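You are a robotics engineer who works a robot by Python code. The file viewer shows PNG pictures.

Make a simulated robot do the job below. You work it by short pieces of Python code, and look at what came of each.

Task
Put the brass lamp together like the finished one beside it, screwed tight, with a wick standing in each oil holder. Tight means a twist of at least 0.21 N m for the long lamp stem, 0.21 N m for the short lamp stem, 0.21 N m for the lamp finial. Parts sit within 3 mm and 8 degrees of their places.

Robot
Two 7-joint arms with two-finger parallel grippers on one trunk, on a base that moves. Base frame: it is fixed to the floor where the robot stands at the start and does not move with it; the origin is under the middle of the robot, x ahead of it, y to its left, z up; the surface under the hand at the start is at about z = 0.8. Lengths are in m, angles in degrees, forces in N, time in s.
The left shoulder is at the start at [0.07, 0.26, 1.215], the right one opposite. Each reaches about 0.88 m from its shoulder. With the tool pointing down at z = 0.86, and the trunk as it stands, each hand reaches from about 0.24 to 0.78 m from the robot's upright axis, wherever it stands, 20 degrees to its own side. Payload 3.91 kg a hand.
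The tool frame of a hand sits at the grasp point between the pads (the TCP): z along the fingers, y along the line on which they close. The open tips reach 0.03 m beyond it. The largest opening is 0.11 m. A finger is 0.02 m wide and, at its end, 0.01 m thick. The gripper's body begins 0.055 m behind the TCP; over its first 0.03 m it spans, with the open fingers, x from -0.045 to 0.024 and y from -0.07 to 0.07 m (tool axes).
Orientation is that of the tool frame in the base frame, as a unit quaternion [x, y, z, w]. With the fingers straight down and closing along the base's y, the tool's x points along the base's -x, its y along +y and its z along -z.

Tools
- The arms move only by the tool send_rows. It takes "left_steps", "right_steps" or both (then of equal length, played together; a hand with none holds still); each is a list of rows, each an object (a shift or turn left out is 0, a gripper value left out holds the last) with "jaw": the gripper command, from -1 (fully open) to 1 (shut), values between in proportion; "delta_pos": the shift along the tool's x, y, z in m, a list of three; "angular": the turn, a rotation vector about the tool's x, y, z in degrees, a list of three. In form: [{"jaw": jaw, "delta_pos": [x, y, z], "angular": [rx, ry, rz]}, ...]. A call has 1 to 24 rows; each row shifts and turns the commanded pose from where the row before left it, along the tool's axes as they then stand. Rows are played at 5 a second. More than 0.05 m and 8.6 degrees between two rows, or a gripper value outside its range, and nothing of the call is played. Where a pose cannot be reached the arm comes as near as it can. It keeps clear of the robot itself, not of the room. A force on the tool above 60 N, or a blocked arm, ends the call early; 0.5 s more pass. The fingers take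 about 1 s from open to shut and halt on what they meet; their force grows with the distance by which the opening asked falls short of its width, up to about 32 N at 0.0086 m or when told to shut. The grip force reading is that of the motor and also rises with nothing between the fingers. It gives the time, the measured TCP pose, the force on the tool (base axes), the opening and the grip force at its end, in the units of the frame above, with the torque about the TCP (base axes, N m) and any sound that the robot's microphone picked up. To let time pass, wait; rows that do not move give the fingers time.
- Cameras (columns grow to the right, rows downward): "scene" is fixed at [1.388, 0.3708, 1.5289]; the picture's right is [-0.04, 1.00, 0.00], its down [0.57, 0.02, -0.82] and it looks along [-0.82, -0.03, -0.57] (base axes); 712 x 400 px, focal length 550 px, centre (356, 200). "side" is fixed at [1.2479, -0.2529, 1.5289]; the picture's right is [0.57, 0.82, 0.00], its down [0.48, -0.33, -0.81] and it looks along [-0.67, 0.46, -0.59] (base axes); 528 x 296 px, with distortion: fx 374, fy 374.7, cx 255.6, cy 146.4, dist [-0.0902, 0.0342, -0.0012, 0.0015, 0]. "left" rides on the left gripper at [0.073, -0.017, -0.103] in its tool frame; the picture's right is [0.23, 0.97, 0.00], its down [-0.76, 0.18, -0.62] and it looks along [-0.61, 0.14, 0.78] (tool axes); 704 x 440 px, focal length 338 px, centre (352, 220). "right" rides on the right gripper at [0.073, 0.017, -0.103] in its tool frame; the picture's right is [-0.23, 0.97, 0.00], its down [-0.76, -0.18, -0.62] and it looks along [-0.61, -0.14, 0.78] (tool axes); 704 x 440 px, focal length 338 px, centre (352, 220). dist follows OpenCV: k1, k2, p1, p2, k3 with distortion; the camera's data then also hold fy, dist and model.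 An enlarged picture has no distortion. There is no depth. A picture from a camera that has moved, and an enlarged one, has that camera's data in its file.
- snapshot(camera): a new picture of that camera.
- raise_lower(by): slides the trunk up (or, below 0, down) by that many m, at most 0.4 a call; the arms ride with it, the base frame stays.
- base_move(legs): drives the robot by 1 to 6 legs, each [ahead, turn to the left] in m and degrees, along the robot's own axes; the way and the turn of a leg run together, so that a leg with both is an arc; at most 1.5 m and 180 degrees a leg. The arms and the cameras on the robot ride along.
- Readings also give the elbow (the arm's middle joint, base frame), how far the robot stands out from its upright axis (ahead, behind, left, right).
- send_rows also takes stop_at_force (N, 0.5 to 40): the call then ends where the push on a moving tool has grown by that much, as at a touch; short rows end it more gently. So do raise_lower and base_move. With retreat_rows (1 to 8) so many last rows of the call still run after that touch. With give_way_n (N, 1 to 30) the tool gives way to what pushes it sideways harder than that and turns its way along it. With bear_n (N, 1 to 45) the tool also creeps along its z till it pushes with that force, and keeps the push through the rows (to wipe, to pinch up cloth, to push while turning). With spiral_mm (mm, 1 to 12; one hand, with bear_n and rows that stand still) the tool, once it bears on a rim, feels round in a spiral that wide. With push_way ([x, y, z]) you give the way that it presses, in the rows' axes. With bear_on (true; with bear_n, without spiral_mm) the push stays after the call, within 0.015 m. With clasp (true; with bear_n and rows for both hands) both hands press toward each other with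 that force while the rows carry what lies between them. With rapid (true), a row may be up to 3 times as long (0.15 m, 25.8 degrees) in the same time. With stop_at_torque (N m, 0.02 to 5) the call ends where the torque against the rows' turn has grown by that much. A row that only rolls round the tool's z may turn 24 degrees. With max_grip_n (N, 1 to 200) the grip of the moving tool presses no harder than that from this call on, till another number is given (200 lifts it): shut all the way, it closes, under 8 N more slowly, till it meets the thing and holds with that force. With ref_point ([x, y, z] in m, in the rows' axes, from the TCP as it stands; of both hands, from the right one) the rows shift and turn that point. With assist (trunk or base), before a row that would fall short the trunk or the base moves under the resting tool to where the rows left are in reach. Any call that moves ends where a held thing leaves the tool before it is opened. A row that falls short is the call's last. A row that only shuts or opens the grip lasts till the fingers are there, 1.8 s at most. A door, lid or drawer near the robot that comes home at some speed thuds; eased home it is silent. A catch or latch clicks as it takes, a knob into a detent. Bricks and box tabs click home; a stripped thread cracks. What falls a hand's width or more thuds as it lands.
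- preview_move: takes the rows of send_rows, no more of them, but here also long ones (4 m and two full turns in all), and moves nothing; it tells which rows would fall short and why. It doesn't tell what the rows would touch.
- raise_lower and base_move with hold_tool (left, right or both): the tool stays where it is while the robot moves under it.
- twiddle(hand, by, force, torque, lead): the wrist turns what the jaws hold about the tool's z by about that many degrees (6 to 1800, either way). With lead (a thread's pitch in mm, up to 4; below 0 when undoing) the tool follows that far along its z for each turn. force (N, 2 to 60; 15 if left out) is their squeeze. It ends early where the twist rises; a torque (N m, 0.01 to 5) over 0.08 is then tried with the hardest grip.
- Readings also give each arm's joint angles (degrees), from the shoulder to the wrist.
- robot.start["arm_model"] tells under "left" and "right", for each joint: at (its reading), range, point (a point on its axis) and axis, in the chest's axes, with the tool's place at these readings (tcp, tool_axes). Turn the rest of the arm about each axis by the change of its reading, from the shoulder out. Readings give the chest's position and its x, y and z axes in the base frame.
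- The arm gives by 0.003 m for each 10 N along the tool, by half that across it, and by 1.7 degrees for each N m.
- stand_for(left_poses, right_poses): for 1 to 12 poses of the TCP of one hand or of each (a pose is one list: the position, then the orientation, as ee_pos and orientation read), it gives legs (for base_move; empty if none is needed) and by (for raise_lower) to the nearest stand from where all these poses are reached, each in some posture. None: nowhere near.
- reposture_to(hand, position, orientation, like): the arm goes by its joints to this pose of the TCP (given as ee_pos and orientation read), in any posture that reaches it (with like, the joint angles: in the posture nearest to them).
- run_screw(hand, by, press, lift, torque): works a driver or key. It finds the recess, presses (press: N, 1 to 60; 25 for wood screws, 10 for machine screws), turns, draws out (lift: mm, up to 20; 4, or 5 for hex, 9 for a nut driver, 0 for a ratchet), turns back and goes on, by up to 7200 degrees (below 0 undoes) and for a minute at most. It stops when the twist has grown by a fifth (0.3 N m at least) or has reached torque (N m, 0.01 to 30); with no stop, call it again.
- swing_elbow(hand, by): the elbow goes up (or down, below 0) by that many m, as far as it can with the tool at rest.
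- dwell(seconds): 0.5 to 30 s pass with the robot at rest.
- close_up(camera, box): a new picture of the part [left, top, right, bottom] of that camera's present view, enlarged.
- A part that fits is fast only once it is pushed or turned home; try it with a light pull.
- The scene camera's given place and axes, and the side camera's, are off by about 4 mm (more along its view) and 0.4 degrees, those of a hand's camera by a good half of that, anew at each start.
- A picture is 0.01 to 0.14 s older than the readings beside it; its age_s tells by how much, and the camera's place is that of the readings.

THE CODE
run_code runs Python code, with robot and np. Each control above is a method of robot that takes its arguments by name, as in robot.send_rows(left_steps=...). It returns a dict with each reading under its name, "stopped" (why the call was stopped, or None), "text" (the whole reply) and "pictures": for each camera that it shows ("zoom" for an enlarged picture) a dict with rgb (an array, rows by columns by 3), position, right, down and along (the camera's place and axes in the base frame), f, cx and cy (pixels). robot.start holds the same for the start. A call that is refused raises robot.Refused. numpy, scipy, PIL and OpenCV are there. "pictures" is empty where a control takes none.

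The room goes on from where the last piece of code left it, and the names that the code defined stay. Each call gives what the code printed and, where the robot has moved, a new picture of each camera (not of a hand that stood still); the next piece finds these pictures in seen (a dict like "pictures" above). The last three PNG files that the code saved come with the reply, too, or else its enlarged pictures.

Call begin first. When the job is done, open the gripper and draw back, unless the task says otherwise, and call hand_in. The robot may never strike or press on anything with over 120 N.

Request:
begin()

```text
The code runs in /workdir/runs/start0.
clock: 0.0
left_ee_pos: [0.3782, 0.3673, 1.1038]
left_orientation: [0.0, 1.0, 0.0, 0.0]
left_contact_force: [0.6, 0.5, 0.1]
left_torque: [-0.01, 0.0, -0.04]
left_opening: 0.1101
left_grasp_force: 0.1
left_joint angles: [-22.5, 135.9, 26.5, 133.4, -56.4, 26.3, 161.5]
left_elbow: [0.2029, 0.5133, 1.4627]
right_ee_pos: [0.317, -0.0113, 1.1555]
right_orientation: [0.001, 1.0, 0.0, -0.001]
right_contact_force: [-0.4, 0.4, -0.6]
right_torque: [0.02, -0.01, 0.03]
right_opening: 0.11
right_grasp_force: 0.1
right_joint angles: [126.1, 3.3, -82.3, 124.5, -74.9, 34.4, -141.6]
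right_elbow: [0.3744, -0.2533, 1.444]
trunk travel left (down, up): [-0.725, 0.215]
robot x, y, heading: [-0.0026, 0.0016, -0.0]
stands out: [0.458, 0.284, 0.593, 0.325]
chest position: [0.0005, -0.0001, 1.2153]
chest axes: [[1.0, 0.0, -0.0001], [0.0, 1.0, -0.0002], [0.0001, 0.0002, 1.0]]
at 0 s; pictures: scene, right, left, side
```

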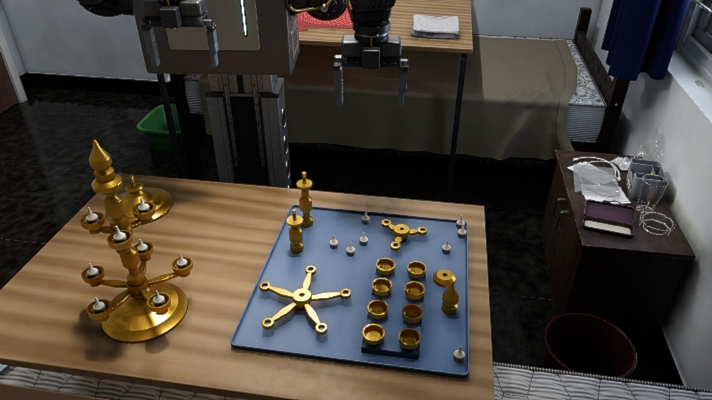

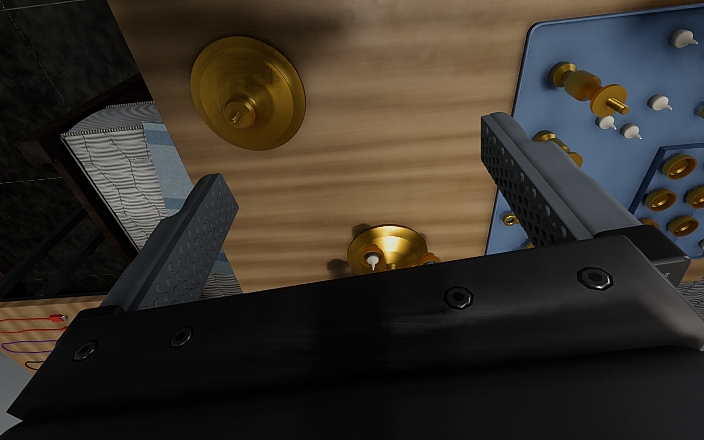

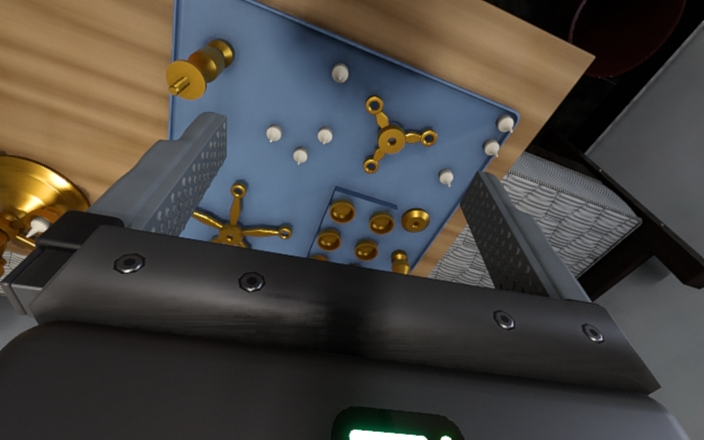

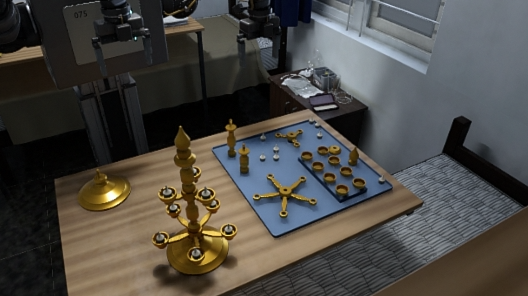

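```python
from PIL import Image
import json
def sv(p,name):
    Image.fromarray(p['rgb']).save(name)
r=robot.close_up(camera='scene',box=[50,120,250,350]); print(r['text']); sv(r['pictures']['zoom'],'a.png')
r=robot.close_up(camera='scene',box=[220,160,490,390]); sv(r['pictures']['zoom'],'b.png')
r=robot.close_up(camera='side',box=[120,110,280,290]); sv(r['pictures']['zoom'],'c.png')
print({k:v for k,v in r['pictures']['zoom'].items() if k!='rgb'}, r['pictures']['zoom']['rgb'].shape)
print(robot.start.keys())
print(robot.start['arm_model'])
```

```text
1.74 times; it has an f, cx and cy of its own
{'position': array([ 1.2479, -0.2529,  1.5289]), 'right': array([0.5683, 0.8228, 0.    ]), 'down': array([ 0.4827, -0.3334, -0.8098]), 'along': array([-0.6663,  0.4602, -0.5867]), 'f': 602.3, 'cx': 356.2, 'cy': 59.1, 'age_s': 0.03} (296, 528, 3)
dict_keys(['stopped', 'text', 'clock', 'left_ee_pos', 'left_orientation', 'left_contact_force', 'left_torque', 'left_opening', 'left_grasp_force', 'left_joint angles', 'left_elbow', 'right_ee_pos', 'right_orientation', 'right_contact_force', 'right_torque', 'right_opening', 'right_grasp_force', 'right_joint angles', 'right_elbow', 'trunk travel left (down, up)', 'robot x, y, heading', 'stands out', 'chest position', 'chest axes', 'pictures', 'arm_model'])
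{'left': {'at': [-22.55, 135.91, 26.53, 133.44, -56.35, 26.28, 161.52], 'range': [[-66.0, 170.0], [-23.0, 147.0], [-147.0, 147.0], [2.0, 144.0], [-84.0, 84.0], [-115.0, 115.0], [-172.0, 172.0]], 'point': [[0.0698, 0.1876, 0.0001], [0.0698, 0.2599, 0.0001], [0.1011, 0.3389, 0.0754], [0.2033, 0.5132, 0.2495], [0.3451, 0.357, 0.1479], [0.3777, 0.3679, 0.0784], [0.3777, 0.368, 0.0234]], 'axis': [[0.0, -1.0, -0.0002], [0.9236, 0.0001, -0.3833], [-0.2753, -0.6957, -0.6635], [0.1739, 0.6427, -0.7461], [-0.85, -0.2846, -0.4433], [-0.3176, 0.9482, 0.0002], [-0.0005, -0.0004, 1.0]], 'slides': [False, False, False, False, False, False, False], 'tcp': [0.3778, 0.368, -0.1116], 'tool_axes': [[-1.0, -0.0006, -0.0005], [-0.0006, 1.0, 0.0004], [0.0005, 0.0004, -1.0]]}, 'right': {'at': [126.06, 3.32, -82.25, 124.46, -74.9, 34.41, -141.57], 'range': [[-66.0, 170.0], [-23.0, 147.0], [-147.0, 147.0], [2.0, 144.0], [-84.0, 84.0], [-115.0, 115.0], [-172.0, 172.0]], 'point': [[0.0698, -0.188, 0.0001], [0.0698, -0.2604, 0.0], [0.1614, -0.2669, 0.0668], [0.3742, -0.2516, 0.2269], [0.2819, -0.0389, 0.1946], [0.3163, -0.0116, 0.1306], [0.3163, -0.0116, 0.0756]], 'axis': [[0.0, -1.0, -0.0002], [0.5888, 0.0001, -0.8083], [0.8069, -0.058, 0.5878], [-0.5897, -0.1347, 0.7963], [0.6467, 0.5119, 0.5655], [-0.6207, 0.7841, 0.0001], [0.0004, 0.0004, -1.0]], 'slides': [False, False, False, False, False, False, False], 'tcp': [0.3164, -0.0116, -0.0594], 'tool_axes': [[-1.0, 0.0011, -0.0004], [0.0011, 1.0, 0.0004], [0.0004, 0.0004, -1.0]]}}
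at 0 s; pictures: a.png, b.png, c.png
```

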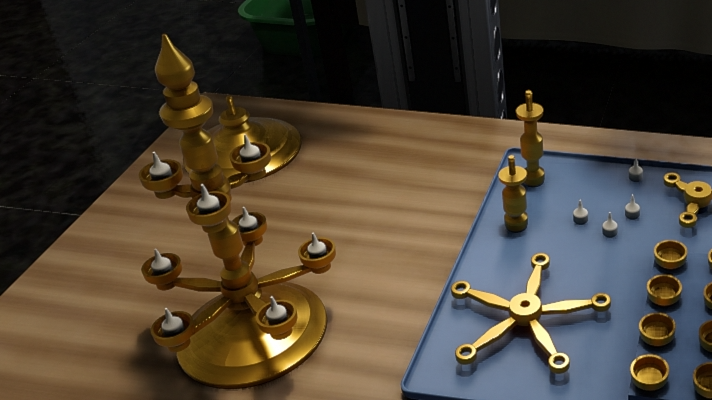

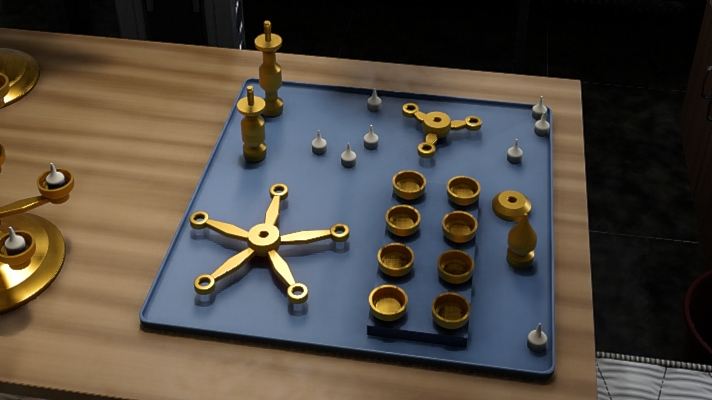

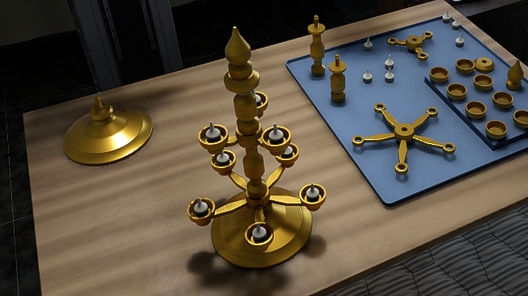

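```python
def cu(cam,box,name,scale=1):
    r=robot.close_up(camera=cam,box=[int(b) for b in box]); p=r['pictures']['zoom']
    im=Image.fromarray(p['rgb'])
    if scale!=1: im=im.resize((int(im.width*scale),int(im.height*scale)),Image.LANCZOS)
    im.save(name); return p
p1=cu('scene',[50,130,210,240],'a.png',1.5)
p2=cu('scene',[50,230,220,345],'b.png',1.5)
p3=cu('side',[140,115,250,210],'c.png',2)
```

```text
at 0 s; pictures: a.png, b.png, c.png
```

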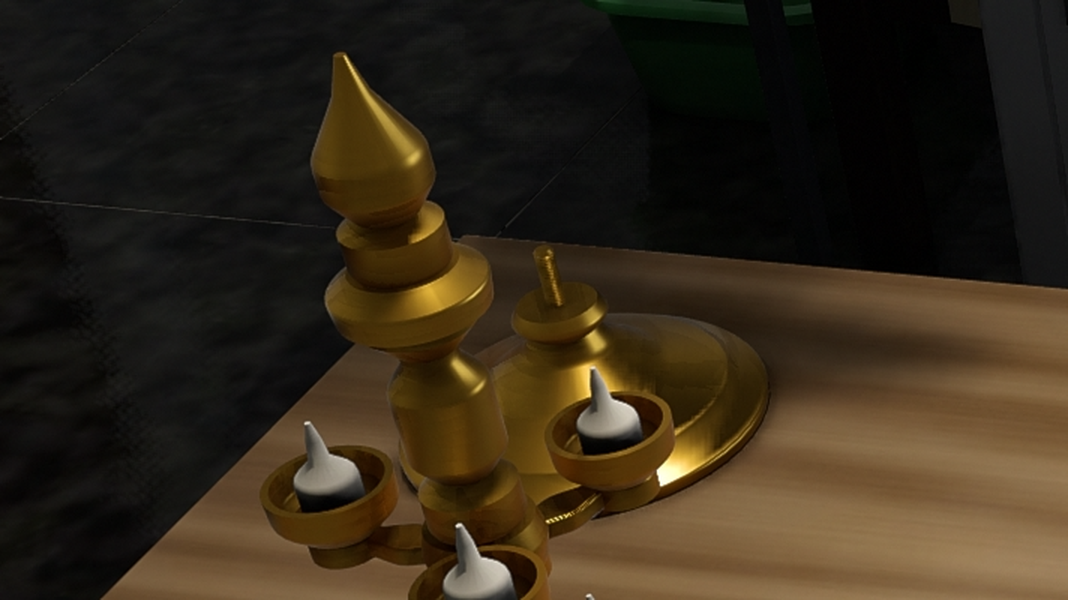

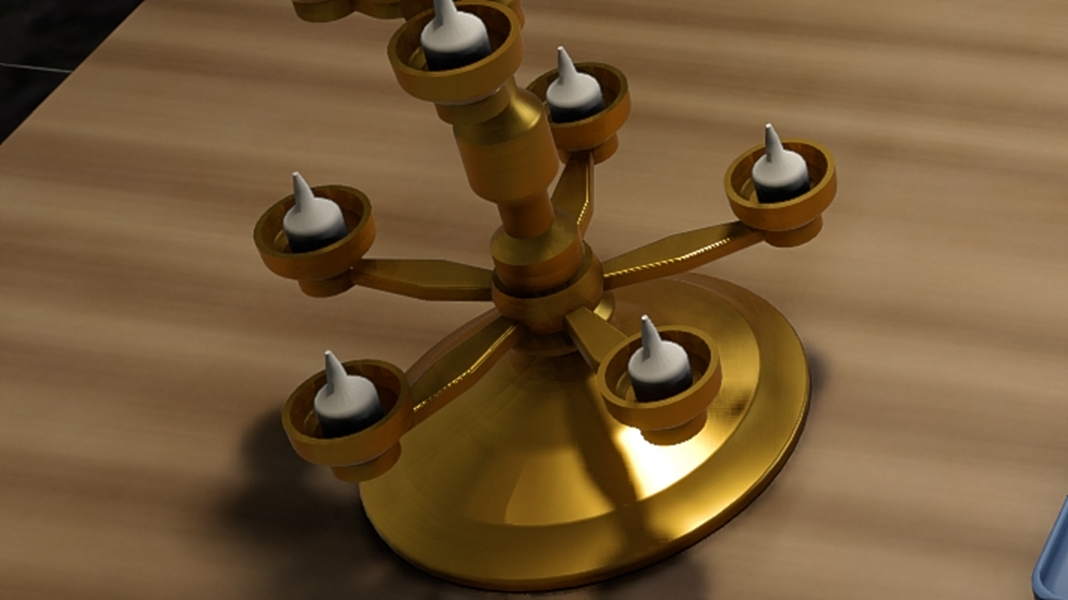

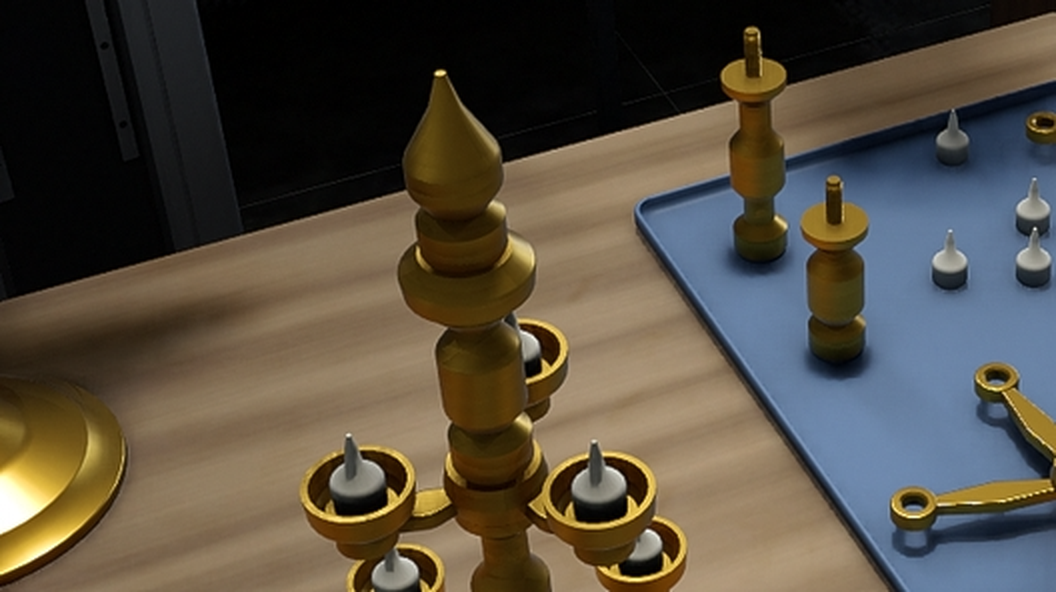

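```python
p4=cu('scene',[250,165,380,262],'a.png',1.5)
p5=cu('scene',[350,245,480,365],'b.png',1.5)
p6=cu('side',[140,190,250,285],'c.png',2)
```

```text
at 0 s; pictures: a.png, b.png, c.png
```

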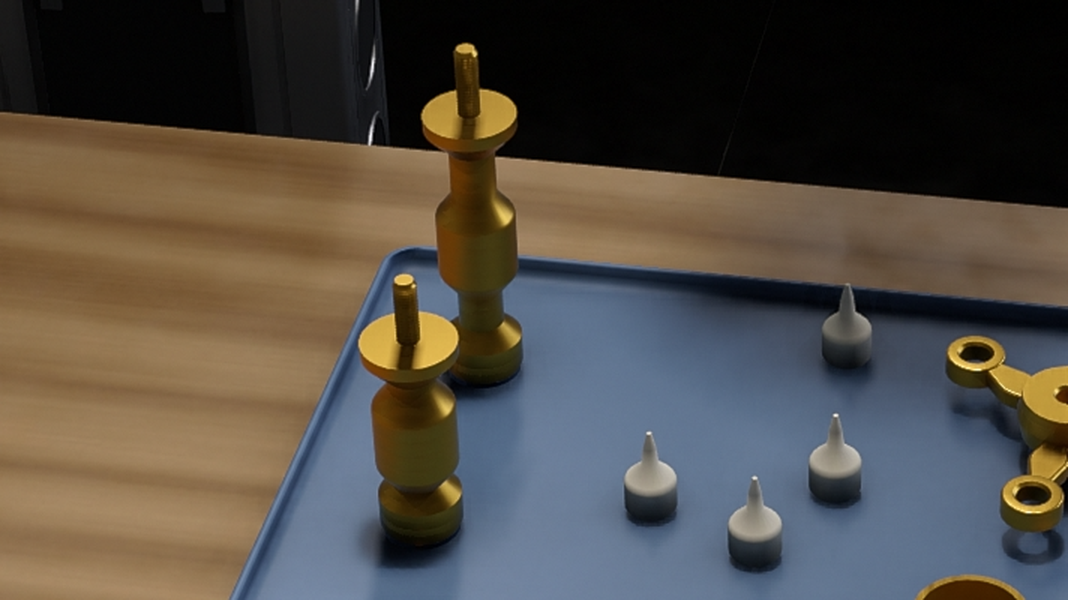

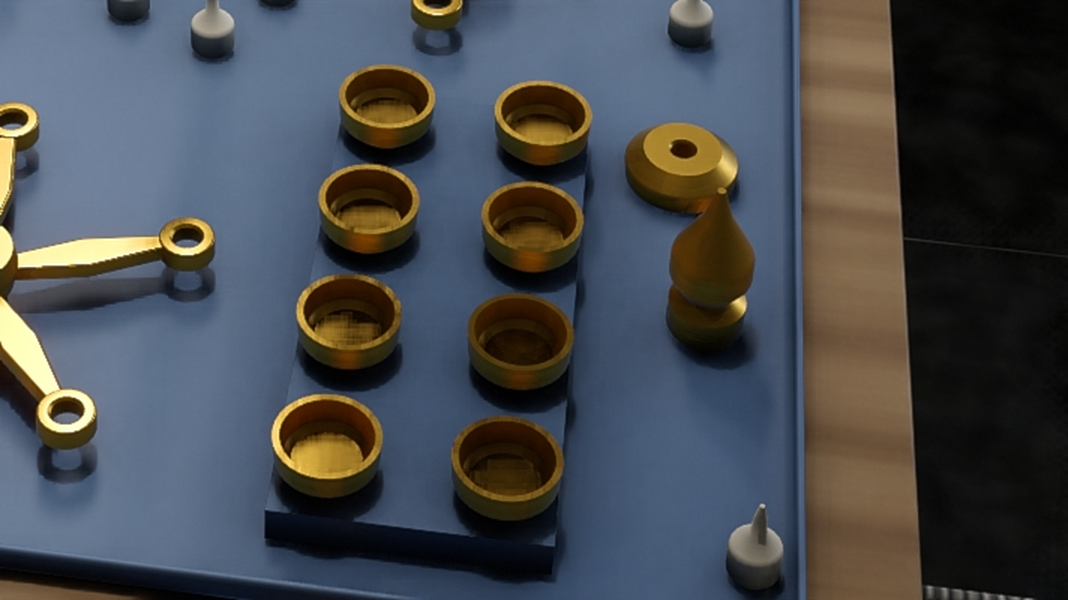

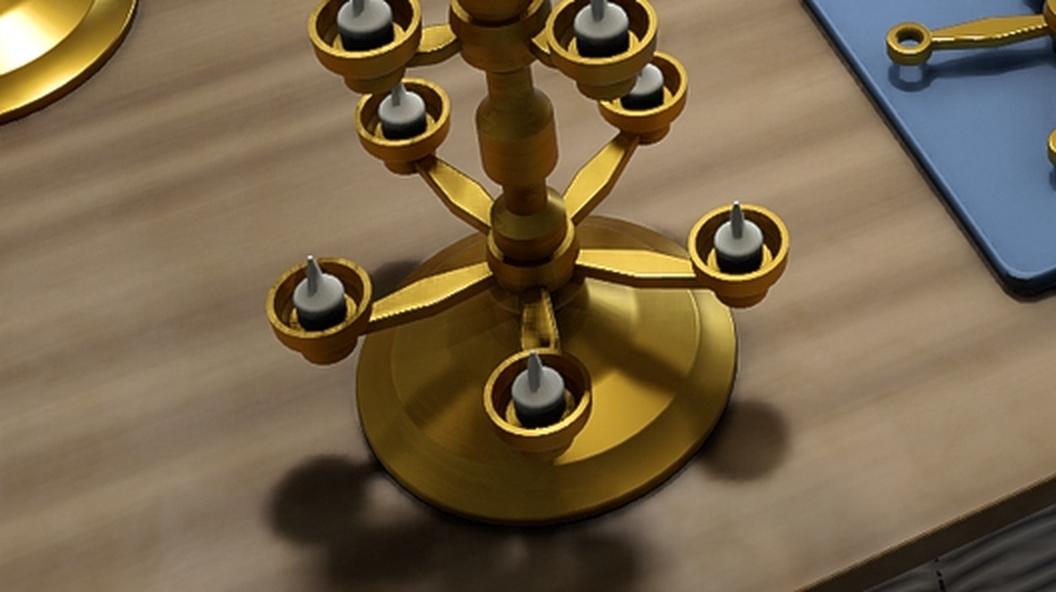

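```python
from scipy.spatial.transform import Rotation as Rot
import cv2, time
np.set_printoptions(precision=4,suppress=True,linewidth=160)
def ray(p,u,v,s=1):
    u=u/s; v=v/s
    d=np.array(p['along'])+np.array(p['right'])*(u-p['cx'])/p['f']+np.array(p['down'])*(v-p['cy'])/p.get('fy',p['f'])
    return np.array(p['position'],float), d/np.linalg.norm(d)
def tri(*rays):
    A=np.zeros((3,3));b=np.zeros(3)
    for o,d in rays:
        M=np.eye(3)-np.outer(d,d);A+=M;b+=M@o
    x=np.linalg.solve(A,b)
    return x,[round(float(np.linalg.norm(np.cross(x-o,d))),4) for o,d in rays]
def onz(p,u,v,z,s=1):
    o,d=ray(p,u,v,s); return o+d*(z-o[2])/d[2]
def proj(p,X,s=1):
    X=np.asarray(X,float)-np.array(p['position']); z=X@np.array(p['along'])
    return np.stack([(X@np.array(p['right']))/z*p['f']+p['cx'],(X@np.array(p['down']))/z*p.get('fy',p['f'])+p['cy']],-1)*s
print('long tip',tri(ray(p4,466,48,1.5),ray(p3,752,30,2)))
print('long flange',tri(ray(p4,469,114,1.5),ray(p3,754,74,2)))
print('short tip',tri(ray(p4,404,279,1.5),ray(p3,834,179,2)))
print('short flange',tri(ray(p4,408,341,1.5),ray(p3,835,222,2)))
print('model tip',tri(ray(p1,339,54,1.5),ray(p3,440,72,2)))
print('wick',tri(ray(p4,848,285,1.5),ray(p3,952,110,2)))
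print('wick',tri(ray(p4,649,433,1.5),ray(p3,950,231,2)))
p7=cu('side',[70,160,140,215],'a.png',2)
p8=cu('side',[240,115,400,225],'b.png',2)
p9=cu('scene',[245,205,440,345],'c.png',1.5)
```

```text
long tip (array([0.4225, 0.2271, 0.9337]), [0.0036, 0.0036])
long flange (array([0.4231, 0.2269, 0.9082]), [0.004, 0.004])
short tip (array([0.5112, 0.216 , 0.9017]), [0.0035, 0.0035])
short flange (array([0.5116, 0.2157, 0.8772]), [0.0034, 0.0034])
model tip (array([ 0.6909, -0.0373,  1.1494]), [0.0035, 0.0035])
wick (array([0.4115, 0.3557, 0.8318]), [0.0037, 0.0037])
wick (array([0.4994, 0.2917, 0.8322]), [0.0033, 0.0033])
at 0 s; pictures: a.png, b.png, c.png
```

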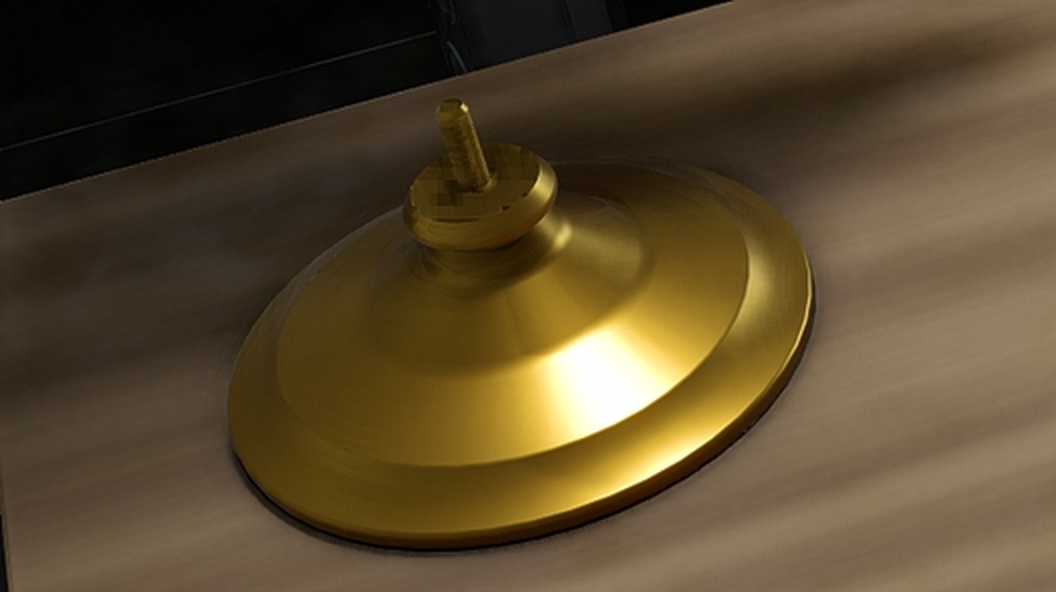

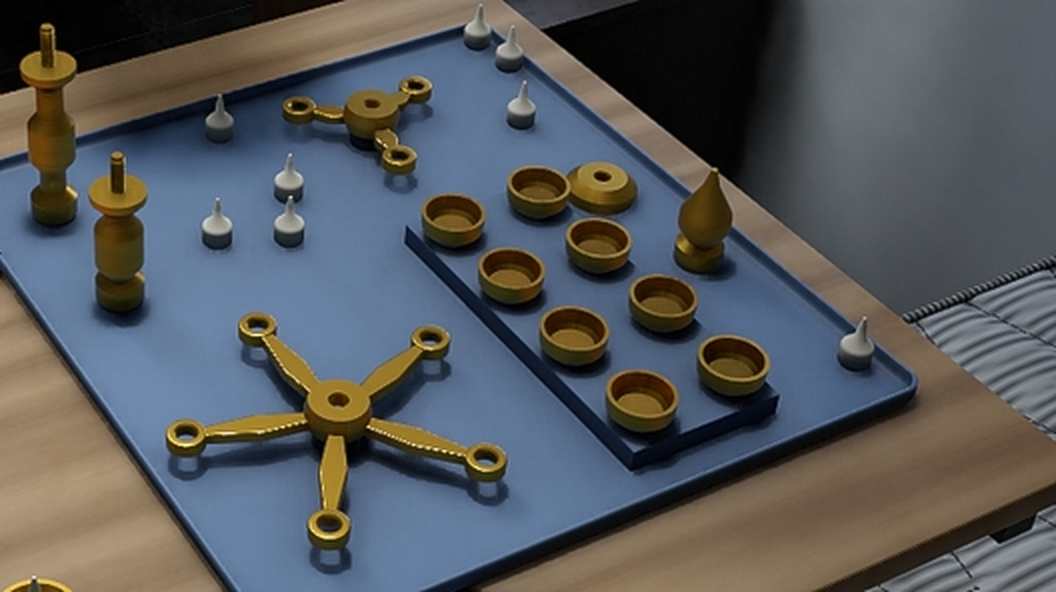

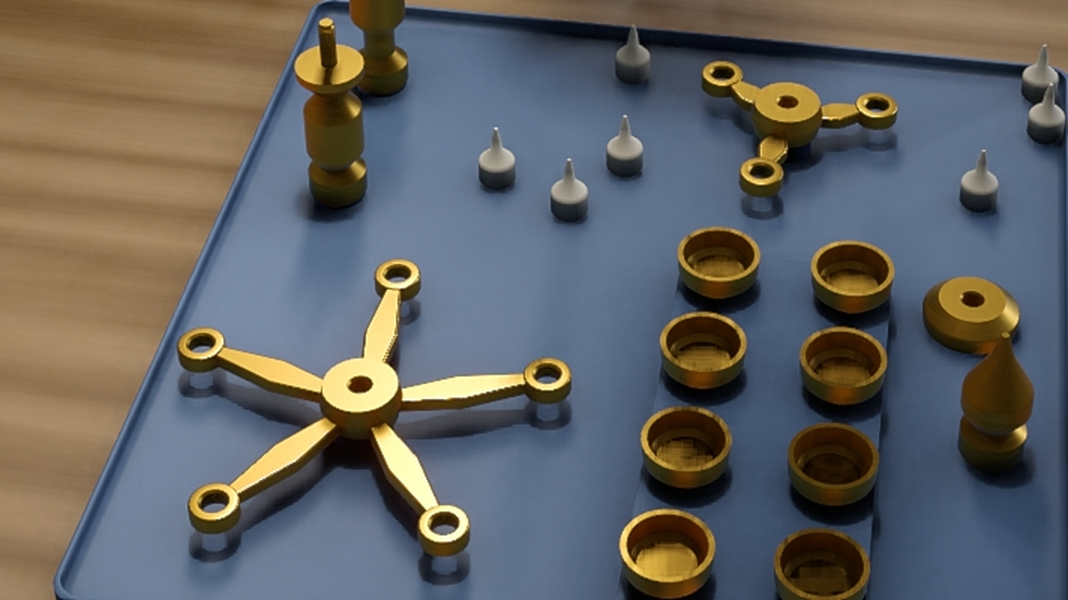

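```python
print('base tip',tri(ray(p1,543,250,1.5),ray(p7,451,105,2)))
print('base flange',tri(ray(p1,555,301,1.5),ray(p7,475,183,2)))
print('hub5',tri(ray(p9,359,384,1.5),ray(p8,338,400,2)))
for a,b in [((397,273),(257,324)),((547,374),(431,337)),((444,523),(486,457)),((213,501),(328,524)),((200,343),(186,433))]:
    print(' ring5',tri(ray(p9,*a,1.5),ray(p8,*b,2)))
print('hub3',tri(ray(p9,787,101,1.5),ray(p8,371,103,2)))
for a,b in [((721,72),(299,105)),((876,104),(415,85)),((761,170),(399,155))]:
    print(' ring3',tri(ray(p9,*a,1.5),ray(p8,*b,2)))
print('collar',tri(ray(p9,972,298,1.5),ray(p8,603,176,2)))
print('finial tip',tri(ray(p9,1005,335,1.5),ray(p8,714,170,2)))
for a,b in [((387,97),(452,213)),((368,196),(510,267)),((349,307),(574,327)),((327,435),(642,392)),((543,113),(538,184)),((533,215),(598,237)),((521,329),(662,295)),((507,457),(733,357))]:
    print(' cup',tri(ray(p5,*a,1.5),ray(p8,*b,2)))
for a,b in [((633,26),(220,94)),((496,129),(218,199)),((569,160),(289,196)),((625,116),(289,154)),((982,151),(525,81)),((1044,45),(480,5)),((1050,84),(513,26))]:
    print(' wick',tri(ray(p9,*a,1.5),ray(p8,*b,2)))
print(' wick',tri(ray(p5,763,506,1.5),ray(p8,864,318,2)))
```

```text
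base tip (array([ 0.3641, -0.1683,  0.8819]), [0.005, 0.005])
base flange (array([ 0.3651, -0.1687,  0.857 ]), [0.0045, 0.0045])
hub5 (array([0.6704, 0.2461, 0.828 ]), [0.0028, 0.0028])
 ring5 (array([0.5906, 0.2533, 0.8197]), [0.0031, 0.0031])
 ring5 (array([0.6532, 0.3243, 0.8202]), [0.0029, 0.0029])
 ring5 (array([0.7387, 0.2877, 0.8195]), [0.0025, 0.0025])
 ring5 (array([0.7297, 0.1936, 0.8189]), [0.0028, 0.0028])
 ring5 (array([0.639 , 0.1725, 0.8196]), [0.0031, 0.0031])
hub3 (array([0.4682, 0.432 , 0.8287]), [0.0032, 0.0032])
 ring3 (array([0.436 , 0.4002, 0.8215]), [0.0032, 0.0032])
 ring3 (array([0.4587, 0.4765, 0.8206]), [0.0029, 0.0029])
 ring3 (array([0.5123, 0.4187, 0.8205]), [0.0028, 0.0028])
collar (array([0.5941, 0.5113, 0.8158]), [0.0024, 0.0024])
finial tip (array([0.6723, 0.5127, 0.8665]), [0.0023, 0.0023])
 cup (array([0.5844, 0.3979, 0.8298]), [0.0029, 0.0029])
 cup (array([0.6418, 0.3905, 0.8315]), [0.0026, 0.0026])
 cup (array([0.6996, 0.3837, 0.8322]), [0.0021, 0.0021])
 cup (array([0.7573, 0.3767, 0.8316]), [0.0025, 0.0025])
 cup (array([0.5928, 0.4572, 0.8311]), [0.0029, 0.0029])
 cup (array([0.6496, 0.4505, 0.8313]), [0.0025, 0.0025])
 cup (array([0.7064, 0.4435, 0.8308]), [0.0022, 0.0022])
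 cup (array([0.7648, 0.4361, 0.8316]), [0.0023, 0.0023])
 wick (array([0.4129, 0.3554, 0.8331]), [0.004, 0.004])
 wick (array([0.4997, 0.2918, 0.8323]), [0.0034, 0.0034])
 wick (array([0.5208, 0.3278, 0.8318]), [0.0038, 0.0038])
 wick (array([0.487 , 0.3533, 0.8321]), [0.0034, 0.0034])
 wick (array([0.5104, 0.5224, 0.8342]), [0.0033, 0.0033])
 wick (array([0.4233, 0.562 , 0.8333]), [0.003, 0.003])
 wick (array([0.457 , 0.5607, 0.8343]), [0.0031, 0.0031])
 wick (array([0.7832, 0.5178, 0.8322]), [0.0021, 0.0021])
at 0 s; pictures: none, as the robot has not moved
```

```python
S=dict(robot.start)
R0=Rot.from_quat([0,1,0,0])
def Rd(yaw,tilt=0):
    # tool down, yaw about base z; tilt about the tool's y
    return Rot.from_euler('z',yaw,degrees=True)*R0*Rot.from_euler('y',tilt,degrees=True)
def upd(r):
    for k,v in r.items():
        if k!='pictures': S[k]=v
    return r
def pose(h): return np.array(S[h+'_ee_pos'],float),Rot.from_quat(S[h+'_orientation'])
def yawof(R):
    y=R.apply([0,1,0]); return np.degrees(np.arctan2(-y[0],y[1]))
def mkrows(p0,Ra,p1,Rb,step=0.04,astep=8,jaw=None,n=None):
    p1=np.array(p1,float)
    rv=(Ra.inv()*Rb).as_rotvec()
    if n is None: n=max(1,int(np.ceil(max(np.linalg.norm(p1-p0)/step,np.degrees(np.linalg.norm(rv))/astep))))
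    rows=[]
    for i in range(n):
        Ri=Ra*Rot.from_rotvec(rv*i/n)
        row={'delta_pos':[float(x) for x in Ri.inv().apply((p1-p0)/n)],'angular':[float(x) for x in np.degrees(rv/n)]}
        if jaw is not None: row['jaw']=float(jaw)
        rows.append(row)
    return rows
def st(h):
    p,R=pose(h); z=R.apply([0,0,1])
    print(h,'t',S['clock'],'p',p,'yaw %.1f'%yawof(R),'z',z.round(3),'F',S[h+'_contact_force'],'T',S[h+'_torque'],'open',S[h+'_opening'],'g',S[h+'_grasp_force'],'J',S[h+'_joint angles'],'stop',S.get('stopped'))
def prev(h,pts):
    p,R=pose(h); rows=[]
    for q,Q in pts:
        rows+=mkrows(p,R,q,Q,n=1); p=np.array(q,float);R=Q
    r=robot.preview_move(**{h+'_steps':rows}); return r['text']
def P7(p,R): return [float(x) for x in p]+[float(x) for x in R.as_quat()]
for q in [(0.67,0.246,0.85),(0.364,-0.168,0.9),(0.364,-0.168,1.17),(0.765,0.436,0.85),(0.783,0.518,0.83)]:
    print(q,prev('left',[((q[0],q[1],1.1),Rd(-30)),(q,Rd(-30))]))
r=robot.stand_for(left_poses=[P7(q,Rd(-45)) for q in [(0.783,0.518,0.83),(0.364,-0.168,0.9),(0.364,-0.168,1.17),(0.29,-0.2,0.9),(0.364,-0.25,0.9),(0.42,0.227,0.9)]]);print(r['text'])
ps=robot.start['pictures']['scene']
for uv in [(120,174),(485,206),(493,398),(0,291),(0,358)]:
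    print(uv,onz(ps,*uv,0.8))
```

```text
(0.67, 0.246, 0.85) left hand would fall short: row 1, 2 (row 1: joint 2, 5 at its end (1 is at the shoulder); short by 0.123 m and 12.0 degrees; another posture of the arm reaches the last pose; with assist the robot looks for a place from which the rows are in reach)
(0.364, -0.168, 0.9) left hand would fall short: row 1, 2 (row 1: joint 2, 7 at its end (1 is at the shoulder); short by 0.461 m and 26.0 degrees; no clear posture reaches the last pose from here; it does with the tool turned by [-13.0, 7.0, 0.0] degrees about the base axes; with assist the robot looks for a place from which the rows are in reach)
(0.364, -0.168, 1.17) left hand would fall short: row 1, 2 (row 1: joint 2, 7 at its end (1 is at the shoulder); short by 0.461 m and 26.0 degrees; no clear posture reaches the last pose from here; it does with the tool turned by [-26.0, 15.0, 0.0] degrees about the base axes; with assist the robot looks for a place from which the rows are in reach)
(0.765, 0.436, 0.85) left hand would fall short: row 1, 2 (row 1: joint 2, 5 at its end (1 is at the shoulder); short by 0.159 m and 12.0 degrees; no clear posture reaches the last pose from here; it does with the base 0.1 m ahead and 0.0 to the left and the trunk moved by -0.15; with assist the robot looks for a place from which the rows are in reach)
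(0.783, 0.518, 0.83) left hand would fall short: row 1, 2 (row 1: joint 2, 5 at its end (1 is at the shoulder); short by 0.181 m and 13.0 degrees; no clear posture reaches the last pose from here; it does with the base 0.2 m ahead and 0.0 to the left; with assist the robot looks for a place from which the rows are in reach)
legs: [[0.0, 71.6], [0.2372, 0.0], [0.0, -131.6]]
by: 0.2
(120, 174) [ 0.2374 -0.2659  0.8   ]
(485, 206) [0.3432 0.6286 0.8   ]
(493, 398) [0.8579 0.5613 0.8   ]
(0, 291) [ 0.6578 -0.3285  0.8   ]
(0, 358) [ 0.8117 -0.2388  0.8   ]
at 0 s; pictures: scene, side
```

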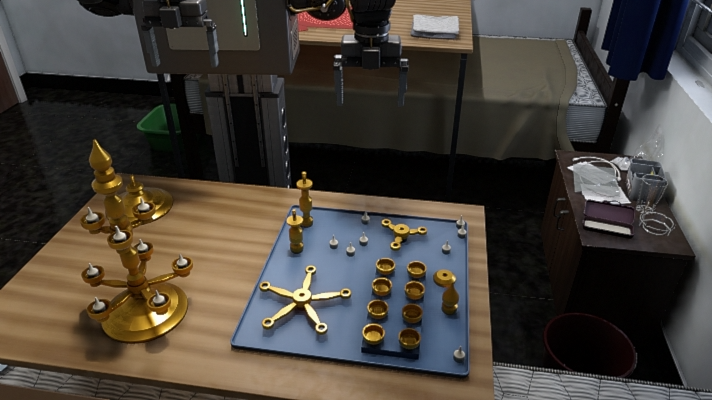

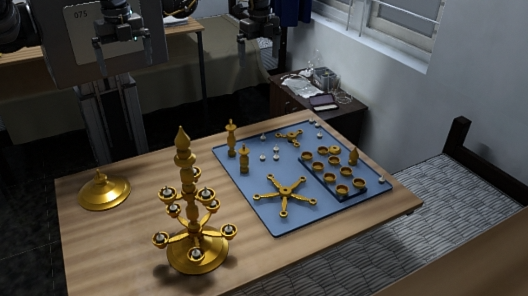

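```python
AM=robot.start['arm_model']
def fk(h,q):
    m=AM[h]; T=np.eye(4); pts=[]
    for i in range(7):
        a=np.array(m['axis'][i]);a=a/np.linalg.norm(a); p=np.array(m['point'][i])
        pts.append(T[:3,:3]@p+T[:3,3])
        R=cv2.Rodrigues(a*np.radians(q[i]-m['at'][i]))[0]
        Ti=np.eye(4);Ti[:3,:3]=R;Ti[:3,3]=p-R@p
        T=T@Ti
    return T[:3,:3]@np.array(m['tcp'])+T[:3,3], T[:3,:3]@np.array(m['tool_axes']).T, np.array(pts)
for h in ['left','right']:
    print(fk(h,[0,0,0,2,0,0,0]))
cu('scene',[120,0,330,200],'a.png',1.5);cu('side',[0,0,200,180],'b.png',2);
```

```text
(array([ 0.0875,  0.2599, -0.8787]), array([[-0.9994,  0.    ,  0.0351],
       [ 0.    ,  1.    ,  0.    ],
       [-0.0351,  0.    , -0.9994]]), array([[ 0.0698,  0.1876,  0.0001],
       [ 0.0698,  0.2599,  0.0001],
       [ 0.0699,  0.2599, -0.1134],
       [ 0.1009,  0.26  , -0.3783],
       [ 0.078 ,  0.26  , -0.6114],
       [ 0.0808,  0.26  , -0.6889],
       [ 0.0827,  0.2599, -0.7438]]))
(array([ 0.0875, -0.2602, -0.8788]), array([[-0.9994, -0.0001,  0.035 ],
       [-0.0001,  1.    ,  0.0003],
       [-0.035 ,  0.0003, -0.9994]]), array([[ 0.0698, -0.188 ,  0.0001],
       [ 0.0697, -0.2604,  0.0001],
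       [ 0.0698, -0.2603, -0.1134],
       [ 0.1009, -0.2601, -0.3783],
       [ 0.0781, -0.2601, -0.6113],
       [ 0.0808, -0.2602, -0.6889],
       [ 0.0828, -0.2601, -0.7439]]))
at 0 s; pictures: a.png, b.png
```

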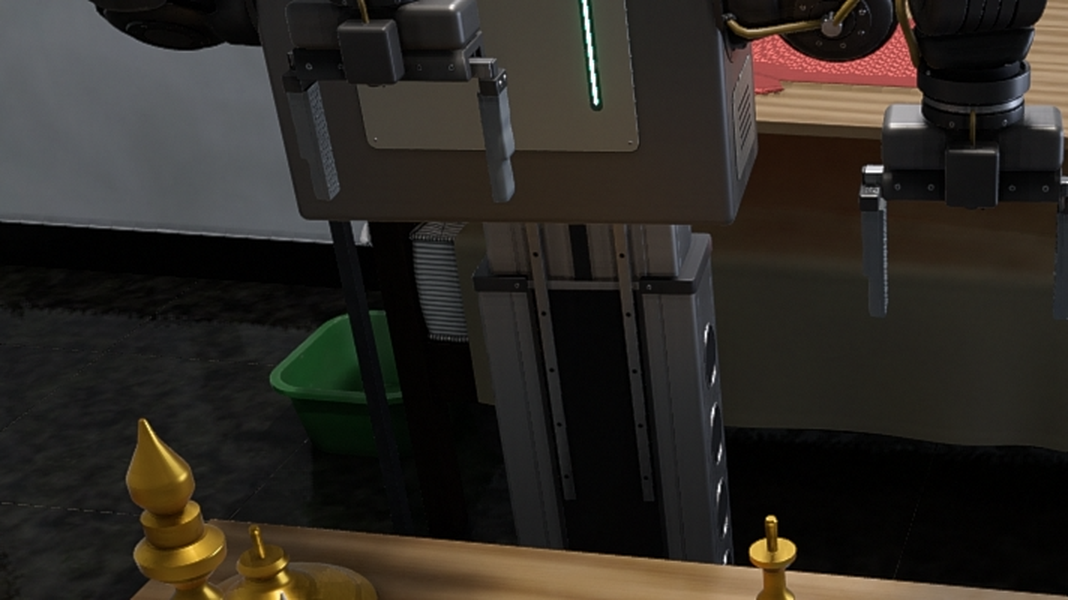

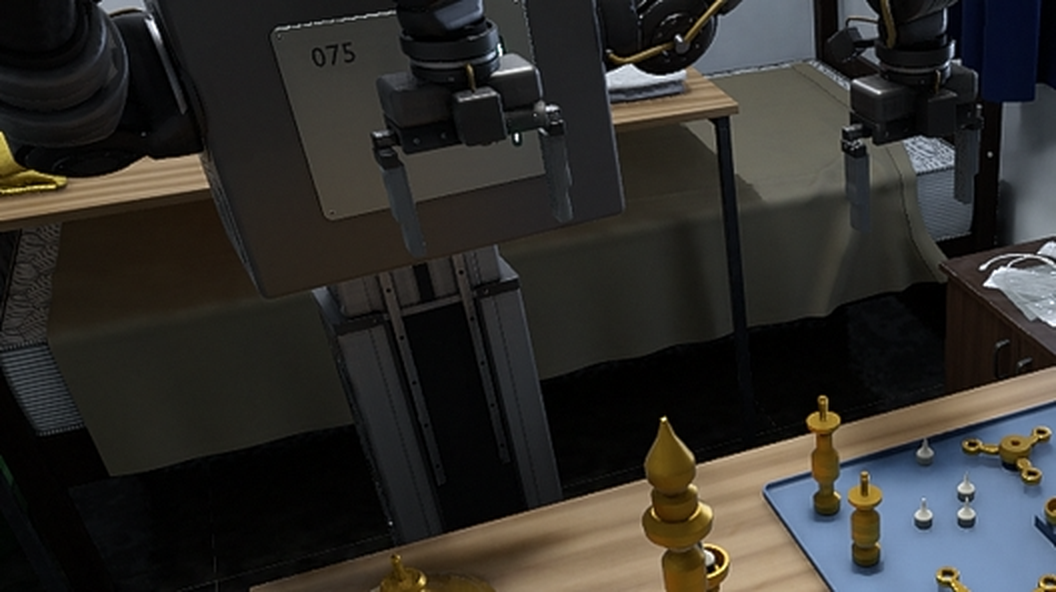

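```python
pa=robot.close_up(camera='scene',box=[120,0,330,200])['pictures']['zoom'];pb=robot.close_up(camera='side',box=[0,0,200,180])['pictures']['zoom']
print(tri(ray(pa,303,217,1.5),ray(pb,265,296,2)),tri(ray(pa,733,221,1.5),ray(pb,622,210,2)))
print(tri(ray(pa,570,497,1.5),ray(pb,441,483,2)),tri(ray(pa,649,498,1.5),ray(pb,505,461,2)))
from scipy.optimize import least_squares
def fkf(h,q):
    m=AM[h]; Rr=np.eye(3); t=np.zeros(3); pts=[]
    for i in range(7):
        a=AX[h][i]; p=PT[h][i]
        pts.append(Rr@p+t)
        R=cv2.Rodrigues(a*np.radians(q[i]-m['at'][i]))[0]
        t=t+Rr@(p-R@p); Rr=Rr@R
    return Rr@np.array(m['tcp'])+t, Rr@np.array(m['tool_axes']).T, np.array(pts)
AX={h:[np.array(a)/np.linalg.norm(a) for a in AM[h]['axis']] for h in AM}; PT={h:[np.array(a) for a in AM[h]['point']] for h in AM}
def tochest(p,R,stand):
    x,y,hd,z=stand; Rz=Rot.from_euler('z',hd,degrees=True)
    return Rz.inv().apply(np.array(p)-[x,y,z]), (Rz.inv()*R).as_matrix()
def ik(h,p,R,stand,q0=None,n=12,seed=0,margin=3):
    pc,Rc=tochest(p,R,stand); rg=np.array(AM[h]['range']); rs=np.random.RandomState(seed); out=[]
    def f(q):
        a,B,_=fkf(h,q); return np.r_[(a-pc)*100,cv2.Rodrigues(Rc.T@B)[0].ravel()*20]
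    for k in range(n):
        s=np.clip(q0,rg[:,0]+margin+.1,rg[:,1]-margin-.1) if (q0 is not None and k==0) else rs.uniform(rg[:,0]+margin+1,rg[:,1]-margin-1)
        r=least_squares(f,s,bounds=(rg[:,0]+margin,rg[:,1]-margin),max_nfev=40)
        if r.cost<1e-3: out.append(r.x)
    return out
t=time.time()
for stand in [(0,0,0,1.215),(0,0,-30,1.215),(0,0,-30,1.4)]:
  for q in [(0.364,-0.168,0.9),(0.364,-0.168,1.15),(0.67,0.246,0.85)]:
    o=ik('left',q,Rd(-150),stand)
    print(stand,q,len(o))
    for s in o[:4]: print('   ',s.round(0),fkf('left',s)[2][3].round(2))
print(time.time()-t)
```

```text
(array([ 0.1324, -0.1809,  1.034 ]), [0.0062, 0.0062]) (array([0.1272, 0.1673, 1.0322]), [0.0048, 0.0048])
(array([-0.0556, -0.0503,  0.6596]), [0.0053, 0.0053]) (array([-0.0552,  0.0316,  0.6607]), [0.0054, 0.0054])
(0, 0, 0, 1.215) (0.364, -0.168, 0.9) 0
(0, 0, 0, 1.215) (0.364, -0.168, 1.15) 0
(0, 0, 0, 1.215) (0.67, 0.246, 0.85) 7
    [  90.   10. -127.   46.  -62.   25.  -18.] [ 0.45  0.3  -0.02]
    [  54.   -1.  -19.   46.   61. -107.  162.] [ 0.39  0.24 -0.2 ]
    [  53.   -1.  -19.   47.   61. -107.  163.] [ 0.39  0.24 -0.2 ]
    [ 60.   3.  12.  33. -77. -99. -82.] [ 0.41  0.29 -0.16]
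(0, 0, -30, 1.215) (0.364, -0.168, 0.9) 5
    [  90.    5. -100.  113.  -81.   -4.   78.] [ 0.45  0.26 -0.01]
    [  91.    5. -102.  113.  -79.   -4.   78.] [ 0.45  0.26 -0.  ]
    [  91.    5. -102.  113.  -79.   -4.   78.] [ 0.45  0.26 -0.  ]
    [  90.    5. -101.  113.  -79.   -4.   78.] [ 0.45  0.26 -0.  ]
(0, 0, -30, 1.215) (0.364, -0.168, 1.15) 3
    [127.   8. -96. 114. -73.  34.  79.] [0.37 0.28 0.23]
    [123.   8. -89. 113. -81.  32.  78.] [0.39 0.28 0.21]
    [ 137.    6. -109.  115.  -57.   37.   82.] [0.34 0.27 0.27]
(0, 0, -30, 1.215) (0.67, 0.246, 0.85) 2
    [ 69.  67. -79.  85. -81.  -7. -13.] [ 0.23  0.6  -0.06]
    [ 73.  68. -86.  86. -78.  -6. -12.] [ 0.24  0.6  -0.05]
(0, 0, -30, 1.4) (0.364, -0.168, 0.9) 5
    [   5.  -14.  -15.   95.  -41. -108.  -64.] [ 0.13  0.16 -0.36]
    [  63.    5. -100.   89.  -77.  -27.   53.] [ 0.4   0.26 -0.18]
    [   5.  -12.  -18.   96.  -35. -108.  -67.] [ 0.13  0.17 -0.36]
    [   9.   -3.  -39.   97.   12. -107.  -92.] [ 0.16  0.22 -0.37]
(0, 0, -30, 1.4) (0.364, -0.168, 1.15) 3
    [ 101.    5. -100.  117.  -77.    5.   82.] [0.44 0.26 0.07]
    [ 103.    5. -102.  117.  -74.    6.   82.] [0.44 0.26 0.08]
    [100.   5. -99. 117. -79.   5.  82.] [0.44 0.26 0.06]
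(0, 0, -30, 1.4) (0.67, 0.246, 0.85) 7
    [ 41.  52. -61.  57. -64. -16. -37.] [ 0.25  0.54 -0.18]
    [ 52.   7.  81.  52.  74. -37.  99.] [ 0.36  0.34 -0.23]
    [ 76.  19. 144.  65.  40.   6.  57.] [ 0.41  0.4  -0.11]
    [  19.   16.   40.   66.  -37.  -90. -126.] [ 0.21  0.38 -0.33]
13.730484247207642
at 0 s; pictures: 023_zoom.png, 024_zoom.png
```

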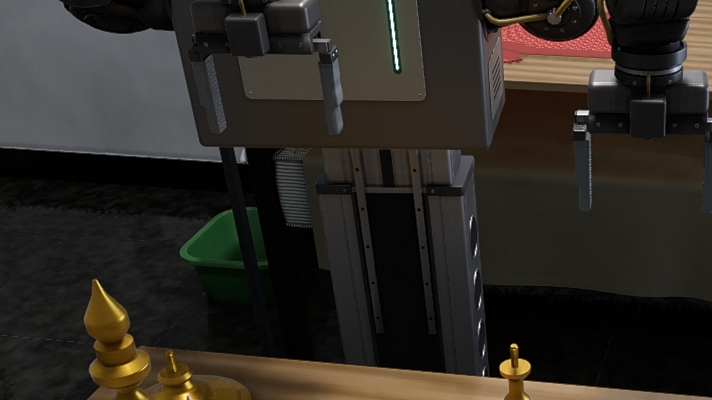

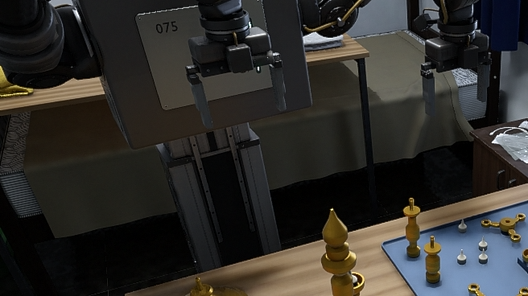

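```python
LAST={}
def send(h,rows,**kw):
    r=upd(robot.send_rows(**{h+'_steps':rows},**kw)); LAST['r']=r
    if r['stopped']: print('STOPPED:',r['stopped'])
    return r
def move(h,p=None,R=None,step=0.035,astep=7.5,jaw=None,check=True,**kw):
    p0,Ra=pose(h)
    if p is None:p=p0
    if R is None:R=Ra
    rows=mkrows(p0,Ra,p,R,step,astep,jaw)
    if check:
        t=robot.preview_move(**{h+'_steps':mkrows(p0,Ra,p,R,n=min(24,len(rows)))})['text']
        if 'short' in t: raise RuntimeError(t)
    for i in range(0,len(rows),24):
        r=send(h,rows[i:i+24],**kw)
        if r['stopped']: break
    return r
print(prev('right',[((0.34,-0.15,1.08),Rd(0))]))
r=move('right',(0.34,-0.15,1.08),Rd(0)); print(r['text']); st('right')
print({k:v for k,v in r['pictures'].get('right',{}).items() if k!='rgb'})
```

```text
every row is in reach
clock: 2.2
left_ee_pos: [0.3782, 0.3678, 1.1036]
left_orientation: [0.0, 1.0, 0.0, 0.0]
left_contact_force: [0.1, -0.7, 0.3]
left_torque: [-0.02, 0.02, 0.03]
left_opening: 0.1101
left_grasp_force: 0.1
left_joint angles: [-22.6, 135.9, 26.5, 133.4, -56.4, 26.3, 161.5]
left_elbow: [0.2026, 0.5135, 1.4648]
right_ee_pos: [0.3402, -0.1494, 1.079]
right_orientation: [0.001, 1.0, 0.0, -0.001]
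right_contact_force: [-0.9, 0.6, 0.4]
right_torque: [0.01, 0.06, -0.02]
right_opening: 0.11
right_grasp_force: 0.0
right_joint angles: [122.2, 23.6, -96.9, 142.4, -69.7, 22.7, -148.8]
right_elbow: [0.3739, -0.3871, 1.4041]
right joints allow a turn about the tool's z of: [320.0, -20.0]
trunk travel left (down, up): [-0.725, 0.215]
robot x, y, heading: [-0.0026, 0.0016, -0.0]
stands out: [0.456, 0.284, 0.594, 0.455]
chest position: [0.0003, 0.0002, 1.2152]
chest axes: [[1.0, 0.0, 0.0], [0.0, 1.0, -0.0005], [0.0, 0.0005, 1.0]]
right t 2.2 p [ 0.3402 -0.1494  1.079 ] yaw -0.1 z [-0.002  0.    -1.   ] F [-0.9, 0.6, 0.4] T [0.01, 0.06, -0.02] open 0.11 g 0.0 J [122.2, 23.6, -96.9, 142.4, -69.7, 22.7, -148.8] stop None
{}
at 2 s; pictures: scene, right, side
```

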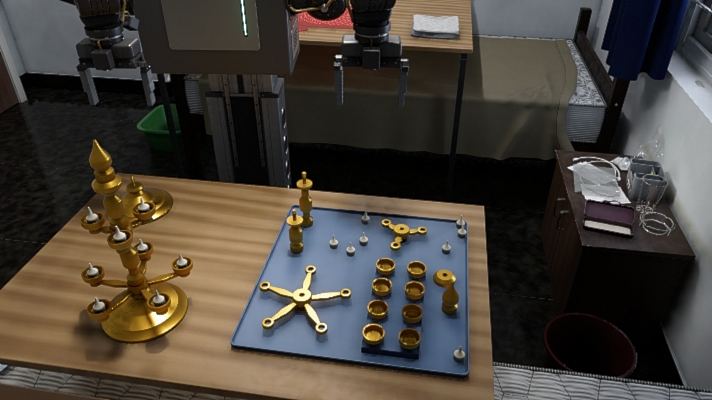

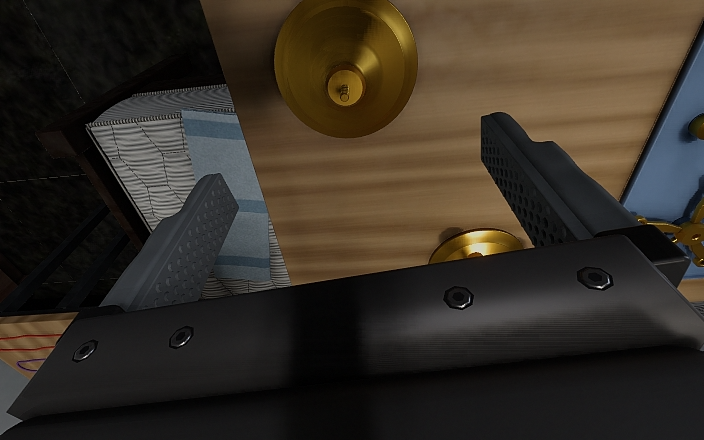

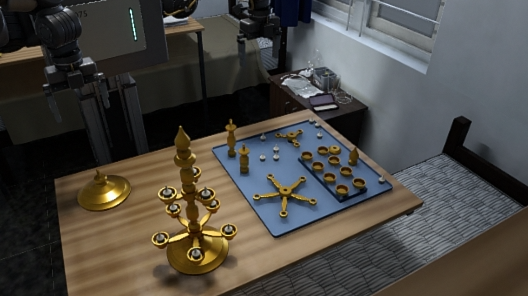

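```python
for q,y in [((0.2,-0.48,1.05),20),((0.18,-0.5,1.0),0),((0.15,-0.55,1.0),30),((0.15,-0.55,1.0),-30)]:
    print(q,y,prev('right',[((0.33,-0.4,1.08),Rd(0)),(q,Rd(y))]))
for q,y in [((0.2,0.55,1.05),-40),((0.15,0.6,1.0),-60),((0.15,0.6,1.0),-20)]:
    print(q,y,prev('left',[((0.33,0.5,1.1),Rd(0)),(q,Rd(y))]))
```

```text
(0.2, -0.48, 1.05) 20 right hand would fall short: row 1, 2 (row 1: joint 3, 4 at its end (1 is at the shoulder); short by 0.199 m and 1.0 degrees; the last pose is in reach with the trunk moved by -0.1 m; with assist the robot looks for a place from which the rows are in reach)
(0.18, -0.5, 1.0) 0 right hand would fall short: row 1, 2 (row 1: joint 3, 4 at its end (1 is at the shoulder); short by 0.199 m and 1.0 degrees; the last pose is in reach with the trunk moved by 0.1 m; with assist the robot looks for a place from which the rows are in reach)
(0.15, -0.55, 1.0) 30 right hand would fall short: row 1, 2 (row 1: joint 3, 4 at its end (1 is at the shoulder); short by 0.199 m and 1.0 degrees; another posture of the arm reaches the last pose; with assist the robot looks for a place from which the rows are in reach)
(0.15, -0.55, 1.0) -30 right hand would fall short: row 1, 2 (row 1: joint 3, 4 at its end (1 is at the shoulder); short by 0.199 m and 1.0 degrees; another posture of the arm reaches the last pose; with assist the robot looks for a place from which the rows are in reach)
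(0.2, 0.55, 1.05) -40 every row is in reach
(0.15, 0.6, 1.0) -60 every row is in reach
(0.15, 0.6, 1.0) -20 every row is in reach
at 2 s; pictures: scene, side
```

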